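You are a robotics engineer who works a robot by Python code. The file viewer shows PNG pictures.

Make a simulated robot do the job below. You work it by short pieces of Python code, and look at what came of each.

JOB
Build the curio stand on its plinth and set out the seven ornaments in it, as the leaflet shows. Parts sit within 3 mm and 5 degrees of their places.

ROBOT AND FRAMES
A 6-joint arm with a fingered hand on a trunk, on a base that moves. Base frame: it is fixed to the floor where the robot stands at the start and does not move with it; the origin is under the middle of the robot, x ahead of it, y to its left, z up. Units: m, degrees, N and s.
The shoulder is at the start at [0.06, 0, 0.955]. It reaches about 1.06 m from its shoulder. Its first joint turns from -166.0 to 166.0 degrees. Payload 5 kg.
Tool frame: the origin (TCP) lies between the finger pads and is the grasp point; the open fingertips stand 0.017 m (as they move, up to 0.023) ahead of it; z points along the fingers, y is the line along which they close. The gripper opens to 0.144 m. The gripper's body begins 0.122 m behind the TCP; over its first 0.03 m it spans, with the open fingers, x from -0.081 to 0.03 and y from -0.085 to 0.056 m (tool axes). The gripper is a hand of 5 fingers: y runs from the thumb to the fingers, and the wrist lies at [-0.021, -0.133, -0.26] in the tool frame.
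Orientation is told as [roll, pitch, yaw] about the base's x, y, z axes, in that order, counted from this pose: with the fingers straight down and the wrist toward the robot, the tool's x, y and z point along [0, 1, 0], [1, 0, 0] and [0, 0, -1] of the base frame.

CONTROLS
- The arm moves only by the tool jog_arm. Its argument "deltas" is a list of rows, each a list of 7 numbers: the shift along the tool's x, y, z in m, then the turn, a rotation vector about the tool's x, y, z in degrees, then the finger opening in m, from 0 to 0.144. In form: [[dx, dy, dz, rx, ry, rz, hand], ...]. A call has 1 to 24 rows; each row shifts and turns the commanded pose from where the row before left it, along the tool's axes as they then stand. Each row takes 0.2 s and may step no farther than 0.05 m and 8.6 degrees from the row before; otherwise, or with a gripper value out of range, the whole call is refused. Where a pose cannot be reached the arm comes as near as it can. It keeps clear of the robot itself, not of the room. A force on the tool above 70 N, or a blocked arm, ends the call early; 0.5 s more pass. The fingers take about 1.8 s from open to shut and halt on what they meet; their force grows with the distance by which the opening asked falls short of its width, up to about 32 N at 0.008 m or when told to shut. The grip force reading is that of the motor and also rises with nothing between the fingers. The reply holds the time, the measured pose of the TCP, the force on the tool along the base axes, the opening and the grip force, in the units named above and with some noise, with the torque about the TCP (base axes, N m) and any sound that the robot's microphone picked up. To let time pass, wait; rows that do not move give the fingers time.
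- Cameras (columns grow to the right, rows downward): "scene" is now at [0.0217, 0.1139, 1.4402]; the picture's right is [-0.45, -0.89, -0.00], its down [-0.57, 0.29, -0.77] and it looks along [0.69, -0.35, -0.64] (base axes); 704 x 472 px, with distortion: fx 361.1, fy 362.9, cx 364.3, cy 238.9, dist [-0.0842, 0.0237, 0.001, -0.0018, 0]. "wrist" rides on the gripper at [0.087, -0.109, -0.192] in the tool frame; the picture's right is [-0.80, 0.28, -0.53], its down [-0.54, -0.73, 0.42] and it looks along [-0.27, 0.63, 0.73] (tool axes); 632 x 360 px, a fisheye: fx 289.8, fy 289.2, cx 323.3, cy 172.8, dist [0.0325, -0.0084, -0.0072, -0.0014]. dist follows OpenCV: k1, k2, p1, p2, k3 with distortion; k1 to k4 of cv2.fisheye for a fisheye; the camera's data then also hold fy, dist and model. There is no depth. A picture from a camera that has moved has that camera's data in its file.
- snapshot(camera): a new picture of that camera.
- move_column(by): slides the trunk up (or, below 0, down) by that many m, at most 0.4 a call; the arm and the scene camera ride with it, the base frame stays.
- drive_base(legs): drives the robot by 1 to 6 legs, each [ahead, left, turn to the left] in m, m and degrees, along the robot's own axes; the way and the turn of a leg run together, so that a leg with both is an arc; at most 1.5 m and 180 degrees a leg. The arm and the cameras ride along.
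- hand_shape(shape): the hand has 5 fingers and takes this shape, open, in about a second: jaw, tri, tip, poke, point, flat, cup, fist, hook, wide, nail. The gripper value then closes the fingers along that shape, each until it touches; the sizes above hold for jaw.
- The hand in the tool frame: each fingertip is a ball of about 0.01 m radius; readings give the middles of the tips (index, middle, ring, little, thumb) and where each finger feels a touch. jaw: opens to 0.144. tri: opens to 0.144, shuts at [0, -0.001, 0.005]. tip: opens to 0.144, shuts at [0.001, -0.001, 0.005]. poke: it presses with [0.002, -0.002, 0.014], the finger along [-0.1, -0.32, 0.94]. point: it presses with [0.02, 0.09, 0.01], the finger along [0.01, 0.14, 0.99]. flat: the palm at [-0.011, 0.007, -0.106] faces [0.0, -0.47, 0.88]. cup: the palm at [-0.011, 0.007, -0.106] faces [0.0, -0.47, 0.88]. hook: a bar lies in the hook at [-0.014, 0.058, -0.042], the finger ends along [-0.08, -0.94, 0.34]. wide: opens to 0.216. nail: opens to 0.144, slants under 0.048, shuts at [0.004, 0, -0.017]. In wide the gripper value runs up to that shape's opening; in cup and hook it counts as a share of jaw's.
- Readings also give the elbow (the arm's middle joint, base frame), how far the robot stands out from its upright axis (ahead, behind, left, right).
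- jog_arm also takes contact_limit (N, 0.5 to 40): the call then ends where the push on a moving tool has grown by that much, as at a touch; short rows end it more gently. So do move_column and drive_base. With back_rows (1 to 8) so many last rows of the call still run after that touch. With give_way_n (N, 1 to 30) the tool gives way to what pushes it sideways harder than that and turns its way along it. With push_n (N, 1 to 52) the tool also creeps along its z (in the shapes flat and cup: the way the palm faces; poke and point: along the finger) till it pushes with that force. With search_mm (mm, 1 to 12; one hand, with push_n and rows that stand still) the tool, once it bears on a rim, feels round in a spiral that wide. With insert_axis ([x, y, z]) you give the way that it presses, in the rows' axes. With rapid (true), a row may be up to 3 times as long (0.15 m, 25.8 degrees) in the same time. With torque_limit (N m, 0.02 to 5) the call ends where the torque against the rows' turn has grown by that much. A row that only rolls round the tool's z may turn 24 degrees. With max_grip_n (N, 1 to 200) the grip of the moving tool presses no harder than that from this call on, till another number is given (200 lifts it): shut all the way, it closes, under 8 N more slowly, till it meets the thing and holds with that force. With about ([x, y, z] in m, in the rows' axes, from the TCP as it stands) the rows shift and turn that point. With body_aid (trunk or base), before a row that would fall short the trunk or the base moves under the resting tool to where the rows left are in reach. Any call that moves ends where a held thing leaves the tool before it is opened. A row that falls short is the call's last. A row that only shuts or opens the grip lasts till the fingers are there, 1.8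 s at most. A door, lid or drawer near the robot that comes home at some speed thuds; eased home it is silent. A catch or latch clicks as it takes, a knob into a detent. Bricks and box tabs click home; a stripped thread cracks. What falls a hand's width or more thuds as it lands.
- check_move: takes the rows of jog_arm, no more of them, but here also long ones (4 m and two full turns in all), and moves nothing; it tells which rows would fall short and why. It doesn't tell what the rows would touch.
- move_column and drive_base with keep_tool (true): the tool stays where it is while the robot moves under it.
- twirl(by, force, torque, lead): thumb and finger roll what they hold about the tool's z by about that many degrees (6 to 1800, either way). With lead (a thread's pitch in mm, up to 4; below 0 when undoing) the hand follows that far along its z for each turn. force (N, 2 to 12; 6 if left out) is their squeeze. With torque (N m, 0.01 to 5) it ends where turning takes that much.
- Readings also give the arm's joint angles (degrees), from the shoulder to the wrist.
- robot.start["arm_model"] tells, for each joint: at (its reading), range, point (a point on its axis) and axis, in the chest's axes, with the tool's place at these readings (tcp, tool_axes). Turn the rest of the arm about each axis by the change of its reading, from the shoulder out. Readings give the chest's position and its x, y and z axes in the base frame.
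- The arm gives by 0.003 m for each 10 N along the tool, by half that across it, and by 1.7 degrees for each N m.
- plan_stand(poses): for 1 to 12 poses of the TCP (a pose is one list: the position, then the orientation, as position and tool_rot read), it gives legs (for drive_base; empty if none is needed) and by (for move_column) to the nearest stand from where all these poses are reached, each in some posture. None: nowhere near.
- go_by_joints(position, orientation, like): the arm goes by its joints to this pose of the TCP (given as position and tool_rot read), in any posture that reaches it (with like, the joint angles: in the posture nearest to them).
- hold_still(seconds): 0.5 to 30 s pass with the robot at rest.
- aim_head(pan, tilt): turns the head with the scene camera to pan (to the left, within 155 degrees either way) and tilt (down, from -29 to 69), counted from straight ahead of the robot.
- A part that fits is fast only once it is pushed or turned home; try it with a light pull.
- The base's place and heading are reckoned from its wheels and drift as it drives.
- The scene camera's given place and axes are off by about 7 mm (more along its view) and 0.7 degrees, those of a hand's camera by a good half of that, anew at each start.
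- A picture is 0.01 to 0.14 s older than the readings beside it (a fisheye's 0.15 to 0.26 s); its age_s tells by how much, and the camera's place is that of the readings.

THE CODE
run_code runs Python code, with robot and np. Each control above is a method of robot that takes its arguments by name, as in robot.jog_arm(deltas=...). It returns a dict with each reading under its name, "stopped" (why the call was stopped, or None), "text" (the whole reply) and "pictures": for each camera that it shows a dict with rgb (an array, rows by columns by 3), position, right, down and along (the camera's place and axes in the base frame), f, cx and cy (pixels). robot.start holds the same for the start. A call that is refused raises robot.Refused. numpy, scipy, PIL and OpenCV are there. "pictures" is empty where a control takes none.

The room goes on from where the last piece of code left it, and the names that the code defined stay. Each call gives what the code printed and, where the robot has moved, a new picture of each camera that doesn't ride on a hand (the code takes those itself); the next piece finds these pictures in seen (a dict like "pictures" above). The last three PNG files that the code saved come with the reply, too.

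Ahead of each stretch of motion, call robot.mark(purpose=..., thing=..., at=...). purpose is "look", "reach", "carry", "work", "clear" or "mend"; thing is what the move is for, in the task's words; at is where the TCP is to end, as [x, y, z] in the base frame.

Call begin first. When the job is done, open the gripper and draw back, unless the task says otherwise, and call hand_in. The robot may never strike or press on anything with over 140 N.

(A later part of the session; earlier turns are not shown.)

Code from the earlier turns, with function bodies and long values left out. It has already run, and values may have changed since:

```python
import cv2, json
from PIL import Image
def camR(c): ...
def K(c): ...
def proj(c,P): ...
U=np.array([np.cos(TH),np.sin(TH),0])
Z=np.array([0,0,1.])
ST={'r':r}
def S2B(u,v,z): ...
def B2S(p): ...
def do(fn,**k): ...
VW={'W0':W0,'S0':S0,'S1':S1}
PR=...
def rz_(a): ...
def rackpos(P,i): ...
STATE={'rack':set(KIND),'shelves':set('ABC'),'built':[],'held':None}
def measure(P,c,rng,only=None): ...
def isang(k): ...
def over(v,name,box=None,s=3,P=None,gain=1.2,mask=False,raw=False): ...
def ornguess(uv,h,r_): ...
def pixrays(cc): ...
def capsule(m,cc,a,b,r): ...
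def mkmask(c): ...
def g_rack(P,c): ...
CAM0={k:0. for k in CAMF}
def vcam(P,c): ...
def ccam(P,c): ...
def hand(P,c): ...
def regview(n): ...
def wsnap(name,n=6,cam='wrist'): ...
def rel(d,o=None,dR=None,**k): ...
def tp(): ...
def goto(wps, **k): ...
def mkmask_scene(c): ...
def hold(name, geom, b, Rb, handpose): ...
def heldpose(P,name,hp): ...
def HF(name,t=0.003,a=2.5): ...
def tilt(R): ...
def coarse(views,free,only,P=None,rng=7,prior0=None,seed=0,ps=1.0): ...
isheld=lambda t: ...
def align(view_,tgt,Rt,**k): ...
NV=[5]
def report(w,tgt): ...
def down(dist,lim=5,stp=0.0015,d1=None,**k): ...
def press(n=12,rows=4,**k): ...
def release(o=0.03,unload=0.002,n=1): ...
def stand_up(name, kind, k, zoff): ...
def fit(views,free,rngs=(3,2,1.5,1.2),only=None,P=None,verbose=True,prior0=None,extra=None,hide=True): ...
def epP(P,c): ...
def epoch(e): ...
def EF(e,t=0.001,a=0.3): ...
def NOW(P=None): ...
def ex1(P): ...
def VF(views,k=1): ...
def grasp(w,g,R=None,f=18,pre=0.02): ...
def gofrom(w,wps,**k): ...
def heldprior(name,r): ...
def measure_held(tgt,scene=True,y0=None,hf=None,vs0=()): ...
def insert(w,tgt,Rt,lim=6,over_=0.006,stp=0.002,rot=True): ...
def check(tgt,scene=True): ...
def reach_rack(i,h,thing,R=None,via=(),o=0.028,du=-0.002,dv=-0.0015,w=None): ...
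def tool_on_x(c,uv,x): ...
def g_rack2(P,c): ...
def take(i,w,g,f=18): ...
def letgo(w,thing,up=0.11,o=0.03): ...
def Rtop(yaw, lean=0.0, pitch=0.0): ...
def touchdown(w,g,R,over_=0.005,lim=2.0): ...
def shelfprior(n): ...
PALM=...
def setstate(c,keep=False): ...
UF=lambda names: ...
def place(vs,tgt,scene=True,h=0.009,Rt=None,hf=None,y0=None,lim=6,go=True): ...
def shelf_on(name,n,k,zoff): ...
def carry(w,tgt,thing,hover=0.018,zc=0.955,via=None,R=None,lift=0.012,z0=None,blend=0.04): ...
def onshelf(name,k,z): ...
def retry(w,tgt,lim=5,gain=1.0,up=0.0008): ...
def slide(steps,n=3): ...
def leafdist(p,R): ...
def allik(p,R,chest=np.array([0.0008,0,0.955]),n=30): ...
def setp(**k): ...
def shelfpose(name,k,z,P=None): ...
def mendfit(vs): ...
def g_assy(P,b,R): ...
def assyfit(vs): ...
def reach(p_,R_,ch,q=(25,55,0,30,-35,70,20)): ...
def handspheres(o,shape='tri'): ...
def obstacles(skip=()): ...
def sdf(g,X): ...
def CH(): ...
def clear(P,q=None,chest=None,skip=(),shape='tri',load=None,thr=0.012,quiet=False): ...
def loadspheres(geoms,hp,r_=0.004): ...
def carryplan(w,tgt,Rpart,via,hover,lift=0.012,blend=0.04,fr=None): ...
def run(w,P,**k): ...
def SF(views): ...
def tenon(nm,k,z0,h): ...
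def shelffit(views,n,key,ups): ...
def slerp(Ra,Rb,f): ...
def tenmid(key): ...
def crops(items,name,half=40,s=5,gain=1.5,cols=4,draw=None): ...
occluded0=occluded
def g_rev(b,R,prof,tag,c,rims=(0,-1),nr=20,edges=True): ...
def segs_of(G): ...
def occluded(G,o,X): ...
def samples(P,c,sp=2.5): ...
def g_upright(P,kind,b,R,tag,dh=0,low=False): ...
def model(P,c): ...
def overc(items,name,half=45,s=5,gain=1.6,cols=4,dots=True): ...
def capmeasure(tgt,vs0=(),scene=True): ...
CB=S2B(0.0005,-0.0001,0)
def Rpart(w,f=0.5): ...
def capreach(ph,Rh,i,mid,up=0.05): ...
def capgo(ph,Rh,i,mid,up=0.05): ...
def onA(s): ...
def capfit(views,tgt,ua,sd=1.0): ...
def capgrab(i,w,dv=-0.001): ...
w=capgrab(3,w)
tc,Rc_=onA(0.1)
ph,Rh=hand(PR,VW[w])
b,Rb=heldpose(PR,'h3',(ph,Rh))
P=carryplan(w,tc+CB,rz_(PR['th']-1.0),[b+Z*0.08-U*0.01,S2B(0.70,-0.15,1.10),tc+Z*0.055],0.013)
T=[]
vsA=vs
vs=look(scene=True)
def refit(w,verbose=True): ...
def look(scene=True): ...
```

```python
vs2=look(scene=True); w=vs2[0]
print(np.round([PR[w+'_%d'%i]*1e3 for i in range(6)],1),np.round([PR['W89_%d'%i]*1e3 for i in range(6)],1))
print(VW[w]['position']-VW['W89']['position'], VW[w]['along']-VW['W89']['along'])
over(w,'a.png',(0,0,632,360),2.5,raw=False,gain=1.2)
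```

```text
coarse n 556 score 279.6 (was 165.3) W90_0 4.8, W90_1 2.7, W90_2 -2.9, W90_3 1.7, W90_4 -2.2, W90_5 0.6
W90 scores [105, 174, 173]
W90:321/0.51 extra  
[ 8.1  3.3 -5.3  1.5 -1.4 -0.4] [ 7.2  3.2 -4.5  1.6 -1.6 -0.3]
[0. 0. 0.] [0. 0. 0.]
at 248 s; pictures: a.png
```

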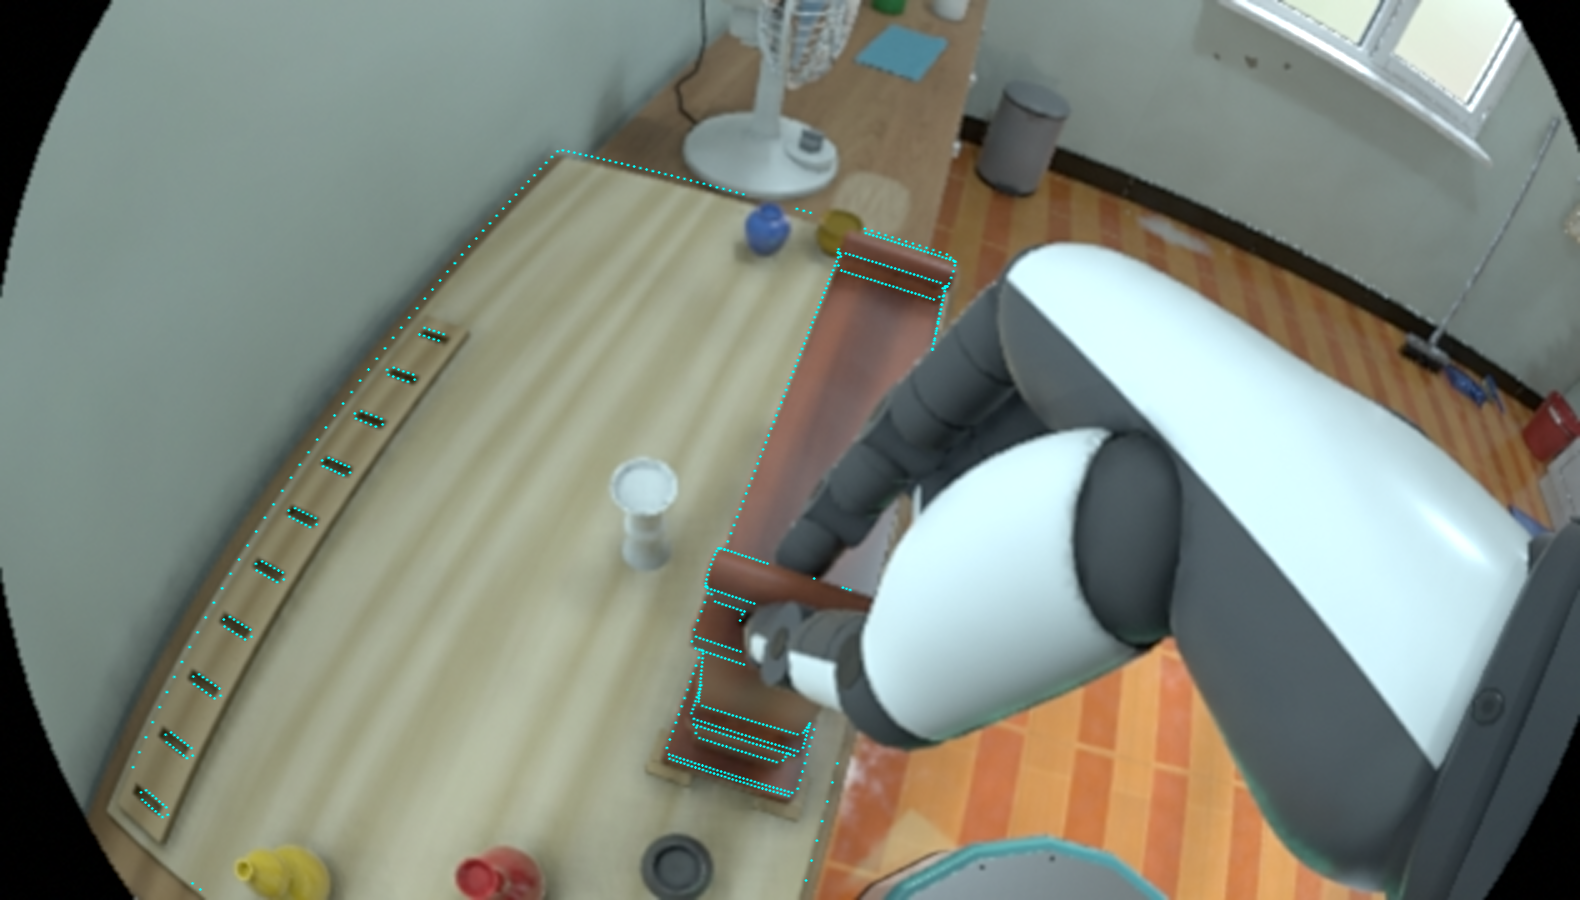

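```python
def vscore(w):
    m=measure(PR,VW[w],1.5,lambda t:not isheld(t)); return (m['w']*np.exp(-.5*(m['d']/0.5)**2)).sum()
def multistart(w,n=10,k=2.5,seed=0):
    nh=lambda t:not isheld(t); ks=list(VF([w])); out=[(vscore(w),{k_:PR[k_] for k_ in ks})]; rg=np.random.default_rng(seed)
    for i in range(n):
        for k_,s in VF([w],k).items(): PR[k_]=rg.normal()*s*(i>0)
        fit([w],VF([w],k),rngs=(5,4,3,2,1.5,1.2),prior0=CAM0,only=nh,verbose=False); out.append((vscore(w),{k_:PR[k_] for k_ in ks}))
    out.sort(key=lambda o:-o[0])
    for o in out[:4]: print(round(o[0]),np.round(np.array(list(o[1].values()))*1e3,1))
    PR.update(out[0][1])
multistart(w,10); print(vscore('W88'))
over(w,'a.png',(0,0,632,360),2.5,raw=False,gain=1.2)
```

```text
279 [ 26.9  -0.8 -15.7   2.9   3.8   0.3]
279 [ 26.9  -0.8 -15.7   2.9   3.8   0.3]
277 [ 27.   -0.9 -15.6   2.9   3.9   0.3]
277 [ 27.   -0.9 -15.6   2.9   3.9   0.3]
269.0990819861877
at 248 s; pictures: a.png
```

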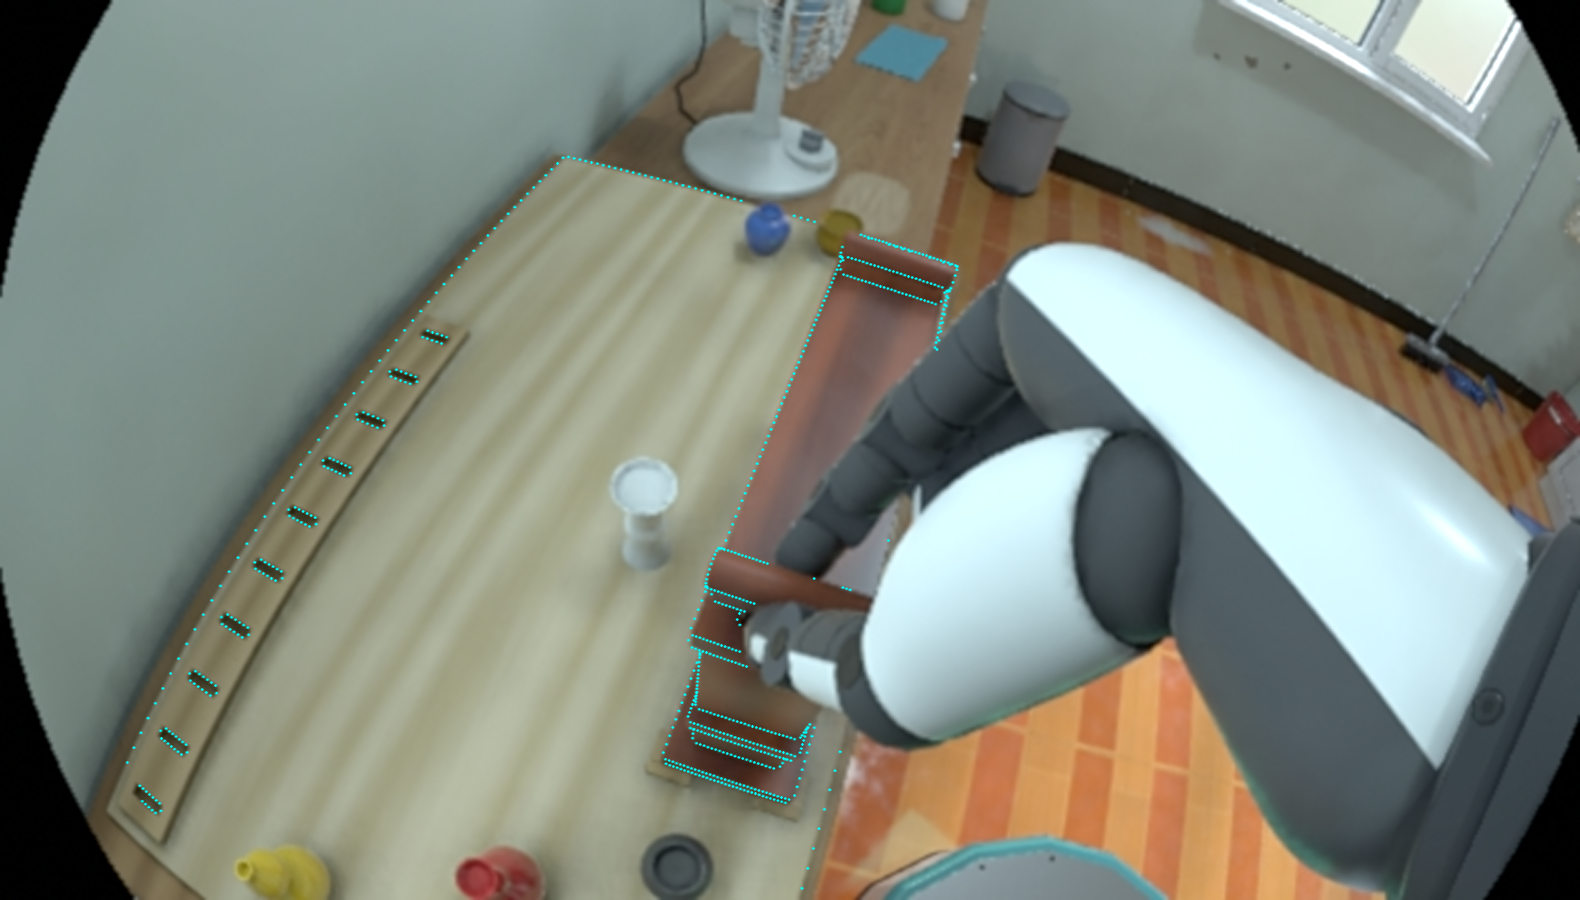

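```python
print(VW[w]['age_s'],VW[vs2[1]]['age_s'],np.abs(VW[w]['rgb']-VW['W89']['rgb']).mean())
r=do(robot.hold_still,seconds=0.5)
vs=look(scene=True); w2=vs[0]
print(np.round([PR[w2+'_%d'%i]*1e3 for i in range(6)],1), np.abs(VW[w]['rgb']-VW[w2]['rgb']).mean(), vscore(w2))
capfit(vsA+vs,tc,-4,1.0)
```

```text
0.223 0.117 1.8976182
t 248.2 stop None S [ 0.531  -0.1889  1.101 ] rot [24.1, 2.6, -87.1] F [-0.9, 0.0, -0.1] T [-0.04, 0.01, 0.03] open 0.0111 grip 14.0 q [4.1, -12.0, 0.0, 126.3, -59.8, 56.0, 102.4]
    {'mean force': [0.09, 0.06, 0.13], 'touch': [[0.0011, 0.0056, 0.0046], None, None, None, [-0.0002, -0.0082, 0.0051]]}
coarse n 561 score 566.0 (was 536.2) W91_0 -1.5, W91_1 -1.0, W91_2 -0.9, W91_3 0.3, W91_4 0.1, W91_5 0.6
W91 scores [291, 290, 290]
W91:452/0.30 extra  
[-1.8 -2.  -1.7  0.9 -0.3  0.4] 9.482476 291.8136902520102
W88:452/0.32 S88:403/0.25 W91:485/0.31 S91:433/0.25 extra  h3x 0.2±0.2, h3y 0.9±0.4, h3z -0.5±0.7, h3u_a -4.16±0.80, h3v_a -0.01±0.88, h3z_a 1.60±0.60
part - target mm [0.4 0.2 8.3] tilt [-1.51 -0.44 -0.28]
tenon tip - slot [0.4 0.1 2.3]
at 248 s; pictures: scene, a.png, b.png
```

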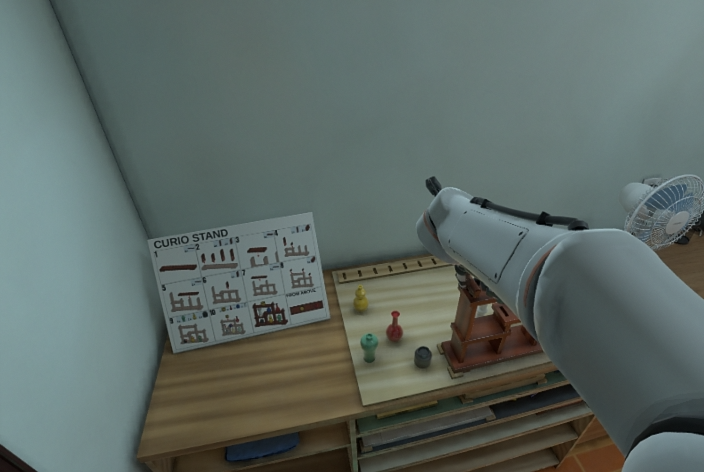

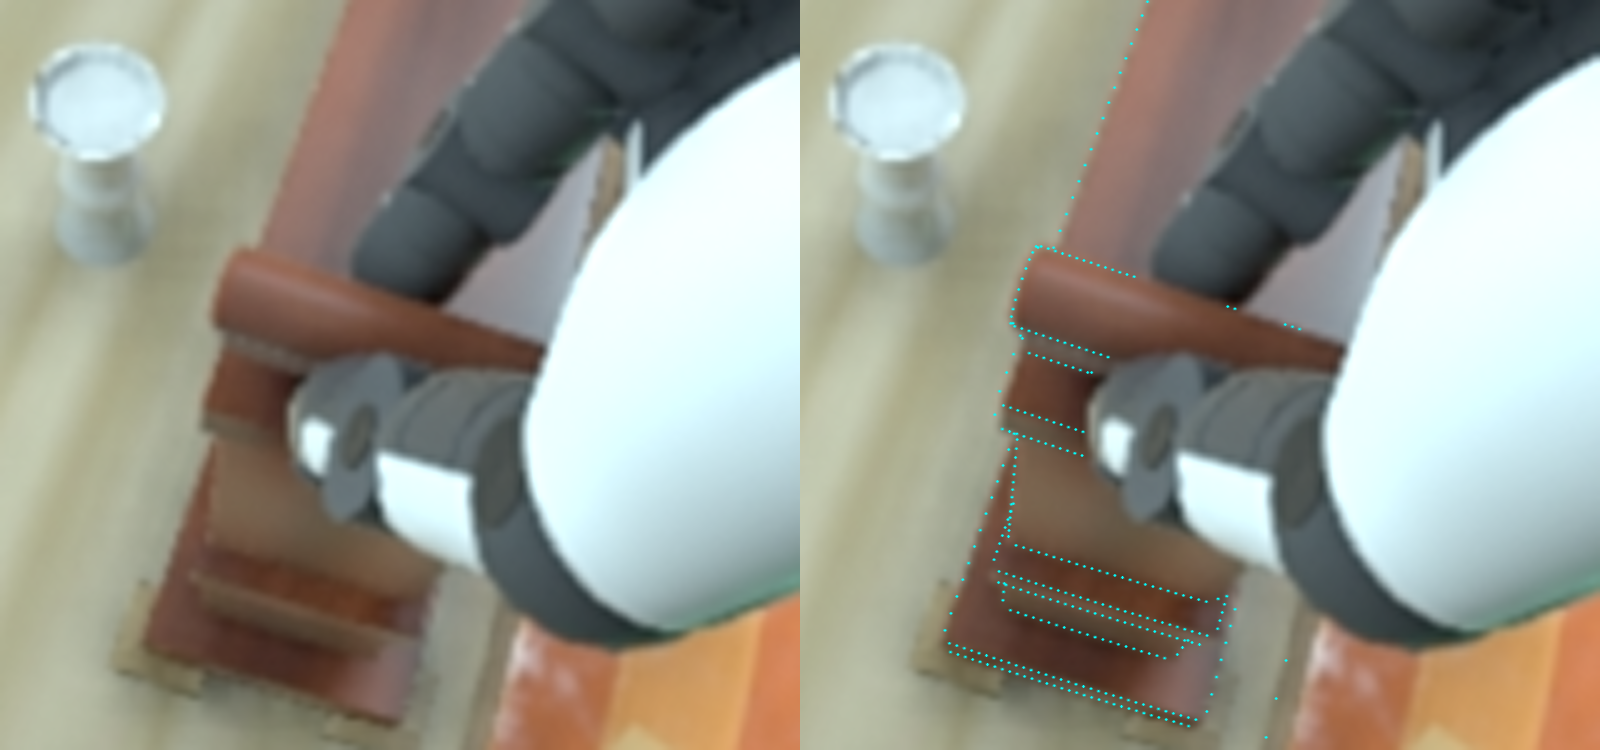

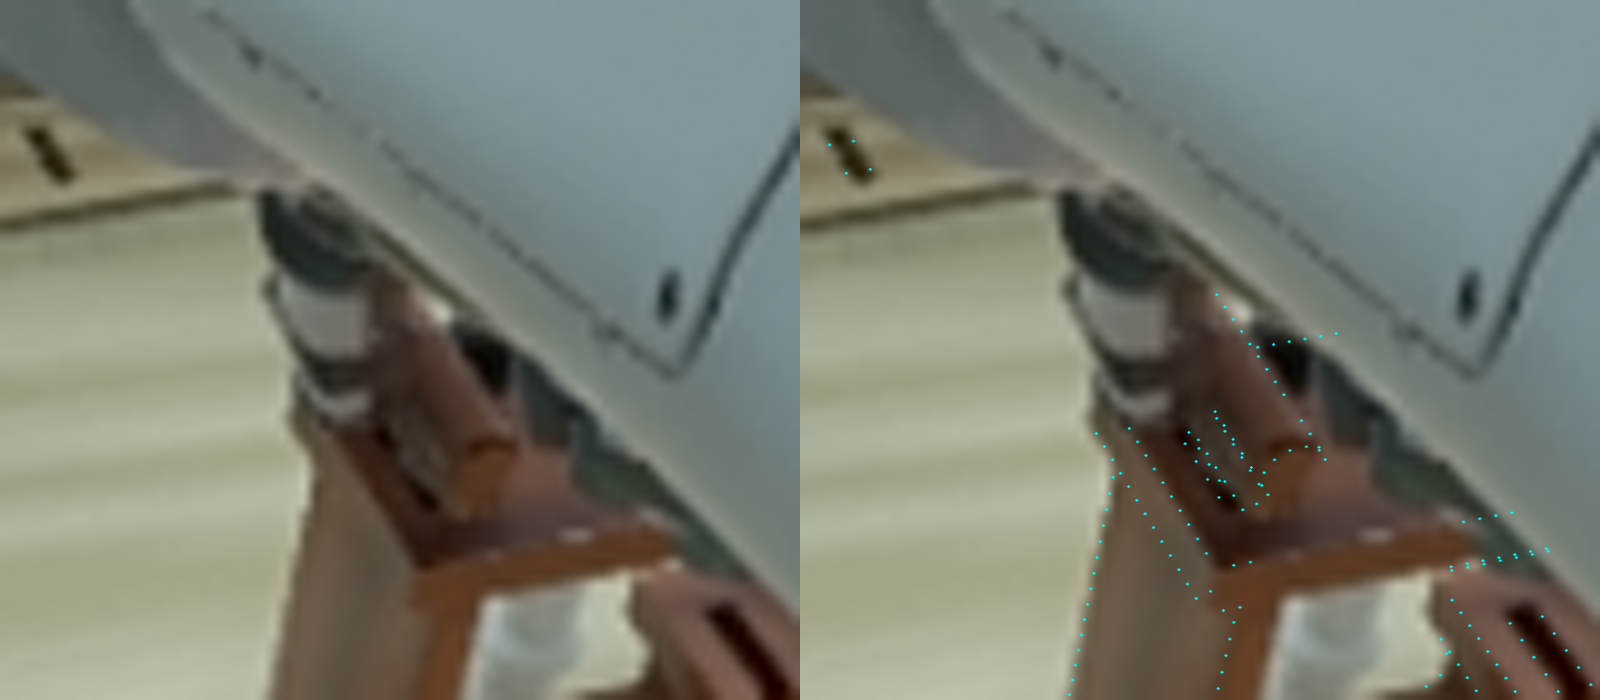

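```python
def look(scene=True,wait=True):
    if wait: ST['r']=robot.hold_still(seconds=0.5)
    NV[0]+=1; w='W%d'%NV[0]; vs=[w]; wsnap(w)
    if scene: s='S%d'%NV[0]; c=wsnap(s,cam='scene'); c['hv']=w; vs.append(s)
    refit(w); return vs
r=down(0.014,lim=3.5,stp=0.002)
vs=look(scene=True); capfit(vs,tc,-3.0,2.0); print(np.round(B2S(hand(PR,VW[vs[0]])[0]-tc)*1e3,1))
```

```text
t 250.3 stop stopped in row 7: the force on the tool changed by as much as was asked; the commanded pose now lies on the row's line, as far along as the tool got S [ 0.5305 -0.188   1.0887] rot [24.1, 2.6, -87.1] F [0.5, -0.5, 0.9] T [0.02, 0.01, -0.02] open 0.0122 grip 14.0 q [4.2, -11.5, 0.0, 127.3, -60.4, 54.7, 104.3]
    {'touch': [[0.002, 0.0075, 0.0047], None, None, None, [-0.0005, -0.0087, 0.0039]], "joints allow a turn about the tool's z of": [160.0, -50.0], 'stopped in row 7': "the force on the tool changed by as much as was asked; the commanded pose now lies on the row's line, as far along as the tool got"}
    moved [ -0.4   0.9 -12.3]
coarse n 537 score 557.4 (was 502.9) W92_0 0.5, W92_1 0.2, W92_2 -0.0, W92_3 0.6, W92_4 -0.3, W92_5 0.7
W92 scores [279, 279, 279]
W92:434/0.34 extra  
W92:457/0.34 S92:397/0.23 extra  h3x 0.4±0.2, h3y 0.2±0.5, h3z 0.0±0.8, h3u_a -2.94±1.99, h3v_a -0.00±1.16, h3z_a 1.74±0.90
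part - target mm [ 0.2 -0.3 -0.8] tilt [-0.28 -0.38 -0.11]
tenon tip - slot [ 0.2 -0.3 -6.8]
[-2.1 -0.4 18.6]
at 251 s; pictures: scene, a.png, b.png
```

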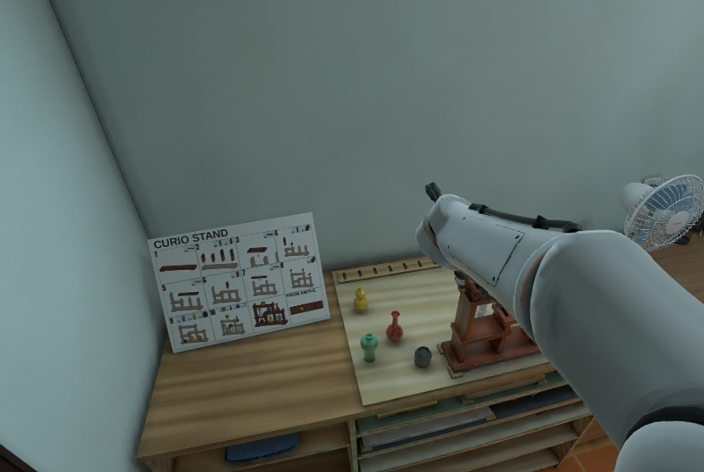

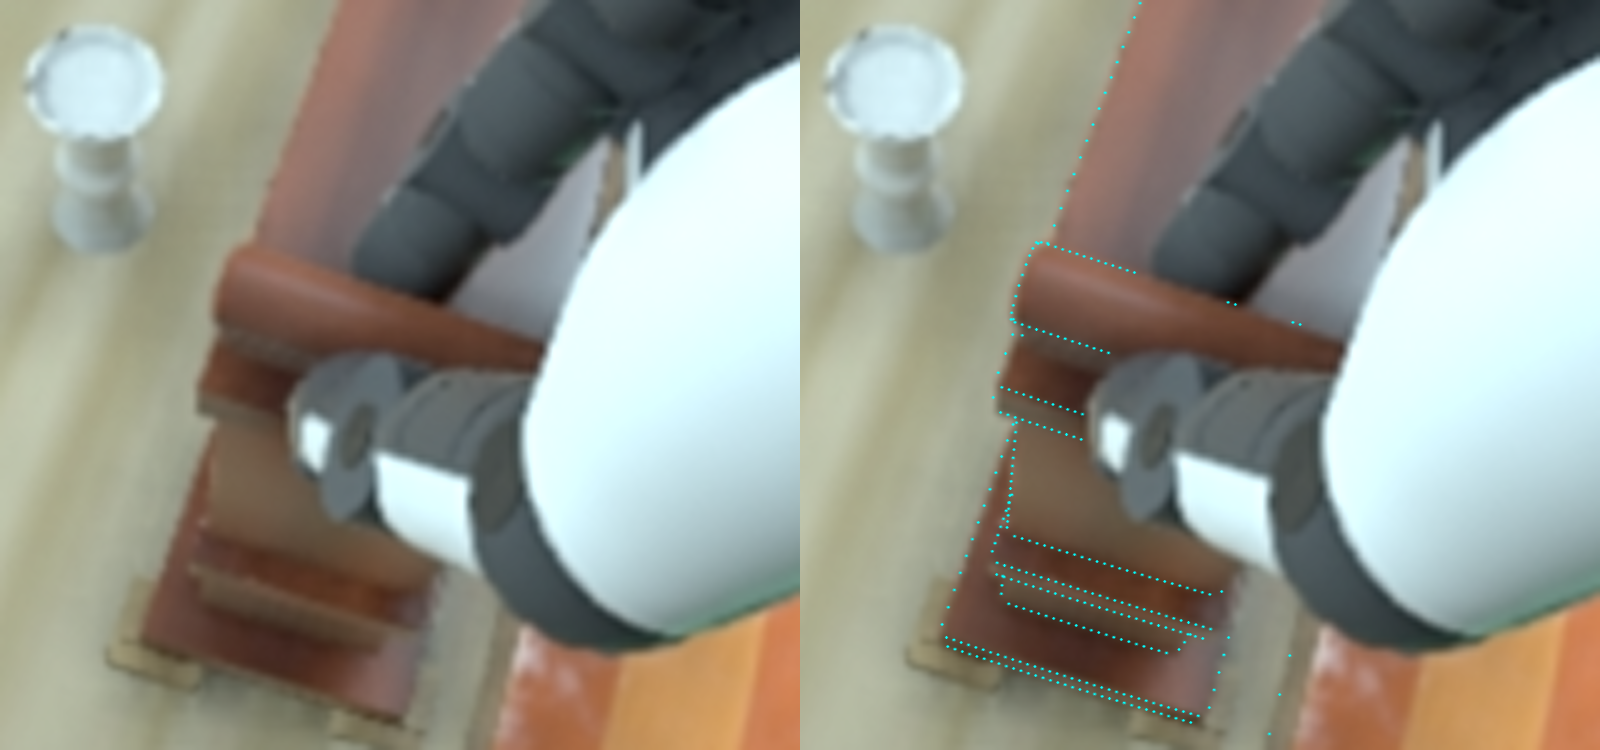

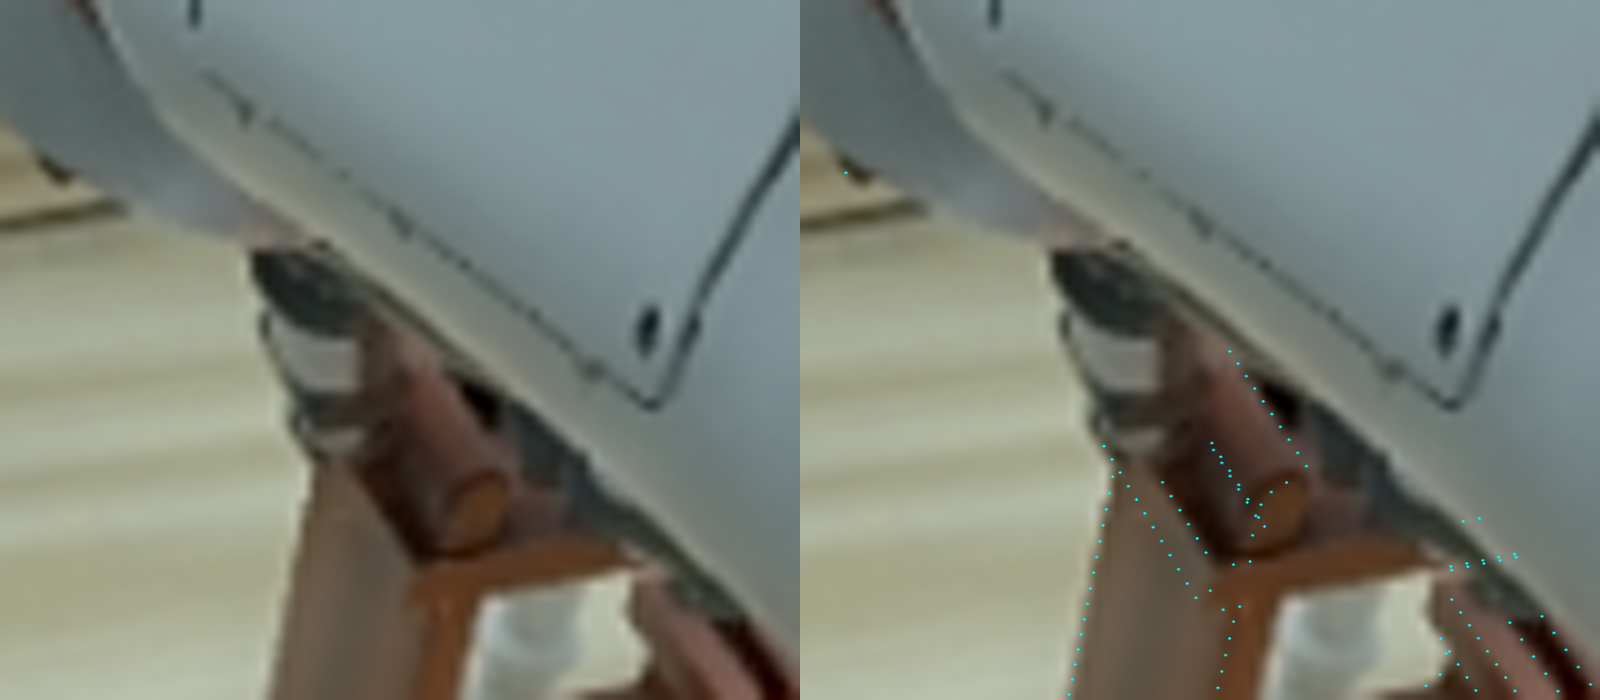

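```python
stand_up('K1','C',1,lambda P:0.208); PR['K1x']=0.0003; PR['K1y']=-0.0006
def ornviews(nm,dmax=0.6):
    b,h,r_=STATE['orn'][nm]; out=[]
    for n,c in VW.items():
        if n[0]!='W' or n in ('W89','W90'): continue
        cc=ccam(PR,c); X=b+np.outer([0,.5,1],Z*h); q=proj(cc,X); d=np.linalg.norm(X[1]-cc['position'])
        ql=(X[1]-cc['position'])@camR(cc)
        if ql[2]>0.45*d and (q[:,0]>30).all() and (q[:,0]<600).all() and (q[:,1]>12).all() and (q[:,1]<348).all() and d<dmax:
            m=c['mask'][np.int32(q[:,1]),np.int32(q[:,0])].any(); G=model(PR,c)
            if not m and not occluded([g for g in G if g[0]=='box'],cc['position'],X+Z*0.002).any():
                out.append((round(float(d),2),n,int(np.degrees(np.arcsin((cc['position'][2]-X[1,2])/d)))))
    return sorted(out)
for nm in STATE['orn']: print(nm,ornviews(nm)[:22])
```

```text
green []
red []
gourd []
black []
gu []
blue []
gold []
at 251 s; pictures: none, as the robot has not moved
```

```python
def ornviews(nm,dmax=0.6):
    b,h,r_=STATE['orn'][nm]; out=[]
    for n,c in VW.items():
        if n[0]!='W' or n in ('W89','W90'): continue
        cc=ccam(PR,c); X=b+np.outer([0.1,.5,1],Z*h); q=proj(cc,X); d=np.linalg.norm(X[1]-cc['position'])
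        ql=(X[1]-cc['position'])@camR(cc)
        if ql[2]>0.45*d and (q[:,0]>30).all() and (q[:,0]<600).all() and (q[:,1]>12).all() and (q[:,1]<348).all() and d<dmax:
            m=c['mask'][np.int32(q[:,1]),np.int32(q[:,0])].any(); G=model(PR,c)
            if not m and not occluded0([g for g in G if g[0]=='box'],cc['position'],X).any():
                out.append((round(float(d),2),n,int(np.degrees(np.arcsin((cc['position'][2]-X[1,2])/d)))))
    return sorted(out)
c=VW['W91']; cc=ccam(PR,c); b=STATE['orn']['gu'][0]; q=proj(cc,b+np.outer([0.1,.5,1],Z*0.08)); print(q,c['mask'][np.int32(q[:,1]),np.int32(q[:,0])])
```

```text
[[261.475  211.5207]
 [260.9229 202.9516]
 [260.1975 190.7908]] [1 1 1]
at 251 s; pictures: none, as the robot has not moved
```

```python
ORN0={k:v for k,v in STATE['orn'].items()}
def nomask(c):
    if 'mask0' not in c:
        d=dict(c); d['state']=dict(c['state']); d['state']['orn']={}; setstate(d,keep=True); c['mask0']=d['mask']
    return c['mask0']
def ornviews(nm,dmax=0.6):
    b,h,r_=ORN0[nm]; out=[]
    for n,c in VW.items():
        if n[0]!='W' or n in ('W89','W90') or 'r' not in c: continue
        cc=ccam(PR,c); X=b+np.outer([0.1,.5,1],Z*h); q=proj(cc,X); d=np.linalg.norm(X[1]-cc['position'])
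        ql=(X[1]-cc['position'])@camR(cc)
        if ql[2]>0.45*d and (q[:,0]>30).all() and (q[:,0]<600).all() and (q[:,1]>12).all() and (q[:,1]<348).all() and d<dmax:
            if cv2.pointPolygonTest(PALM.astype(np.float32),tuple(map(float,q[1])),True)>-12: continue
            G=model(PR,c)
            if not occluded0([g for g in G if g[0]=='box'],cc['position'],X).any():
                out.append((round(float(d),2),n,int(np.degrees(np.arcsin((cc['position'][2]-X[1,2])/d)))))
    return sorted(out)
OV={nm:ornviews(nm,0.8) for nm in ORN0}
for nm in OV: print(nm,OV[nm][:30])
```

```text
green [(0.35, 'W31', 49), (0.35, 'W32', 48), (0.35, 'W51', 47), (0.36, 'W48', 47), (0.36, 'W49', 47), (0.36, 'W50', 48), (0.37, 'W30', 51), (0.4, 'W47', 52), (0.47, 'W70', 54), (0.48, 'W52', 60), (0.48, 'W59', 39), (0.48, 'W69', 55), (0.49, 'W56', 41), (0.49, 'W57', 39), (0.49, 'W58', 39), (0.49, 'W68', 55), (0.52, 'W71', 58), (0.68, 'W0', 40)]
red [(0.34, 'W31', 50), (0.34, 'W32', 49), (0.34, 'W51', 48), (0.35, 'W48', 49), (0.35, 'W49', 48), (0.35, 'W50', 49), (0.36, 'W30', 51), (0.39, 'W47', 54), (0.43, 'W92', 76), (0.44, 'W91', 77), (0.46, 'W69', 57), (0.46, 'W70', 56), (0.47, 'W52', 61), (0.47, 'W68', 58), (0.51, 'W71', 60), (0.67, 'W0', 41)]
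gourd [(0.19, 'W66', 63), (0.19, 'W67', 63), (0.21, 'W65', 66), (0.37, 'W25', 41), (0.37, 'W26', 40), (0.38, 'W24', 42), (0.49, 'W47', 40), (0.49, 'W92', 60), (0.55, 'W70', 44), (0.56, 'W52', 48), (0.56, 'W68', 46), (0.56, 'W69', 45), (0.59, 'W71', 49)]
black [(0.26, 'W26', 76), (0.27, 'W25', 76), (0.28, 'W24', 78), (0.3, 'W32', 66), (0.31, 'W31', 67), (0.31, 'W51', 65), (0.32, 'W48', 65), (0.32, 'W49', 65), (0.32, 'W50', 66), (0.33, 'W30', 68), (0.36, 'W47', 69), (0.41, 'W57', 53), (0.41, 'W58', 53), (0.41, 'W59', 53), (0.42, 'W56', 55), (0.43, 'W70', 69), (0.44, 'W69', 70), (0.44, 'W92', 87), (0.45, 'W68', 70), (0.45, 'W91', 87), (0.46, 'W52', 74), (0.49, 'W71', 72), (0.62, 'W0', 48)]
gu [(0.3, 'W21', 49), (0.31, 'W16', 60), (0.31, 'W20', 51), (0.32, 'W15', 61), (0.32, 'W19', 52), (0.33, 'W14', 63), (0.34, 'W38', 60), (0.35, 'W36', 60), (0.35, 'W37', 60), (0.36, 'W26', 40), (0.36, 'W35', 62), (0.37, 'W24', 43), (0.37, 'W25', 41), (0.37, 'W48', 46), (0.37, 'W49', 46), (0.39, 'W64', 68), (0.4, 'W47', 52), (0.4, 'W62', 69), (0.4, 'W63', 68), (0.41, 'W1', 70), (0.43, 'W82', 75), (0.43, 'W83', 75), (0.43, 'W84', 74), (0.45, 'W46', 56), (0.45, 'W81', 75), (0.46, 'W45', 53), (0.49, 'W52', 58), (0.49, 'W92', 60), (0.5, 'W60', 25), (0.5, 'W61', 26)]
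blue [(0.25, 'W28', 47), (0.25, 'W29', 48), (0.28, 'W27', 52), (0.45, 'W10', 41), (0.45, 'W8', 41), (0.45, 'W9', 41), (0.46, 'W6', 42), (0.46, 'W7', 42), (0.47, 'W5', 43), (0.48, 'W77', 47), (0.49, 'W76', 48), (0.5, 'W11', 48), (0.5, 'W75', 48), (0.53, 'W15', 34), (0.53, 'W16', 33), (0.54, 'W14', 36), (0.56, 'W73', 22), (0.56, 'W74', 22), (0.57, 'W72', 24), (0.58, 'W63', 42), (0.58, 'W64', 41), (0.59, 'W1', 43), (0.59, 'W19', 27), (0.59, 'W20', 26), (0.59, 'W21', 25), (0.59, 'W62', 42), (0.6, 'W22', 24), (0.6, 'W23', 23), (0.61, 'W36', 32), (0.61, 'W37', 32)]
gold [(0.28, 'W28', 42), (0.28, 'W29', 43), (0.3, 'W27', 47), (0.46, 'W10', 41), (0.46, 'W7', 42), (0.46, 'W8', 41), (0.46, 'W9', 41), (0.47, 'W6', 42), (0.48, 'W5', 44), (0.49, 'W77', 47), (0.5, 'W76', 48), (0.51, 'W11', 48), (0.51, 'W75', 48), (0.54, 'W15', 34), (0.54, 'W16', 33), (0.54, 'W17', 27), (0.54, 'W18', 27), (0.54, 'W58', 38), (0.54, 'W59', 37), (0.55, 'W14', 36), (0.55, 'W57', 38), (0.56, 'W56', 38), (0.59, 'W64', 41), (0.6, 'W3', 28), (0.6, 'W4', 28), (0.6, 'W62', 42), (0.6, 'W63', 42), (0.62, 'W73', 20), (0.62, 'W74', 20), (0.63, 'W36', 31)]
at 251 s; pictures: none, as the robot has not moved
```

```python
def rectify(n,b,h,s=4.2,half=0.036,dots=None,gain=1.4):
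    c=VW[n]; cc=ccam(PR,c); m=b+Z*h/2; d=m-cc['position']; d/=np.linalg.norm(d); e1=np.cross(d,Z); e1/=np.linalg.norm(e1); e2=np.cross(e1,d)
    xs=np.arange(-half,half,1e-3/s); ys=np.arange(0.052,-0.052,-1e-3/s); X=m+xs[None,:,None]*e1+ys[:,None,None]*e2
    uv=proj(cc,X.reshape(-1,3)).reshape(len(ys),len(xs),2).astype(np.float32); t=cv2.remap(np.float32(c['rgb']),uv[...,0],uv[...,1],cv2.INTER_CUBIC); t=np.uint8(np.clip(t*gain,0,255))
    def px(Y):
        r=Y-cc['position']; Y2=cc['position']+r*(((m-cc['position'])@d)/(r@d))[:,None]-m; return np.c_[(Y2@e1+half)*1e3*s,(0.052-Y2@e2)*1e3*s]
    if dots is not None:
        for p_ in px(dots): cv2.circle(t,tuple(np.int32(p_*16)),13,(0,255,255),-1,cv2.LINE_AA,4)
    else:
        for z,p_ in zip(range(0,100,10),px(b+np.outer(np.arange(0,.1,.01),Z))): cv2.circle(t,tuple(np.int32(p_*16)),20,(255,0,255) if z%50 else (0,0,255),-1,cv2.LINE_AA,4)
    cv2.putText(t,'%s %d'%(n,np.degrees(np.arcsin(-d[2]))),(4,16),0,.5,(0,0,0),1); return t
SEL={'green':['W31','W51','W59','W70','W47','S71'],'red':['W31','W51','W47','W70','W92','S71'],'gourd':['W66','W65','W25','W47','W70','S71'],'black':['W26','W32','W58','W70','W92','S71'],
 'gu':['W21','W16','W26','W66','W86','W60'],'blue':['W28','W27','W10','W77','W73','S60'],'gold':['W28','W27','W10','W77','W17','S60']}
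def sheet(names,fn):
    Image.fromarray(np.concatenate([np.concatenate([rectify(n,ORN0[nm][0],ORN0[nm][1]) for n in SEL[nm]],1) for nm in names],0)).save(fn)
sheet(['green','red'],'a.png'); sheet(['gourd','gu'],'b.png'); sheet(['black','blue','gold'],'c.png')
```

```text
at 251 s; pictures: a.png, b.png, c.png
```

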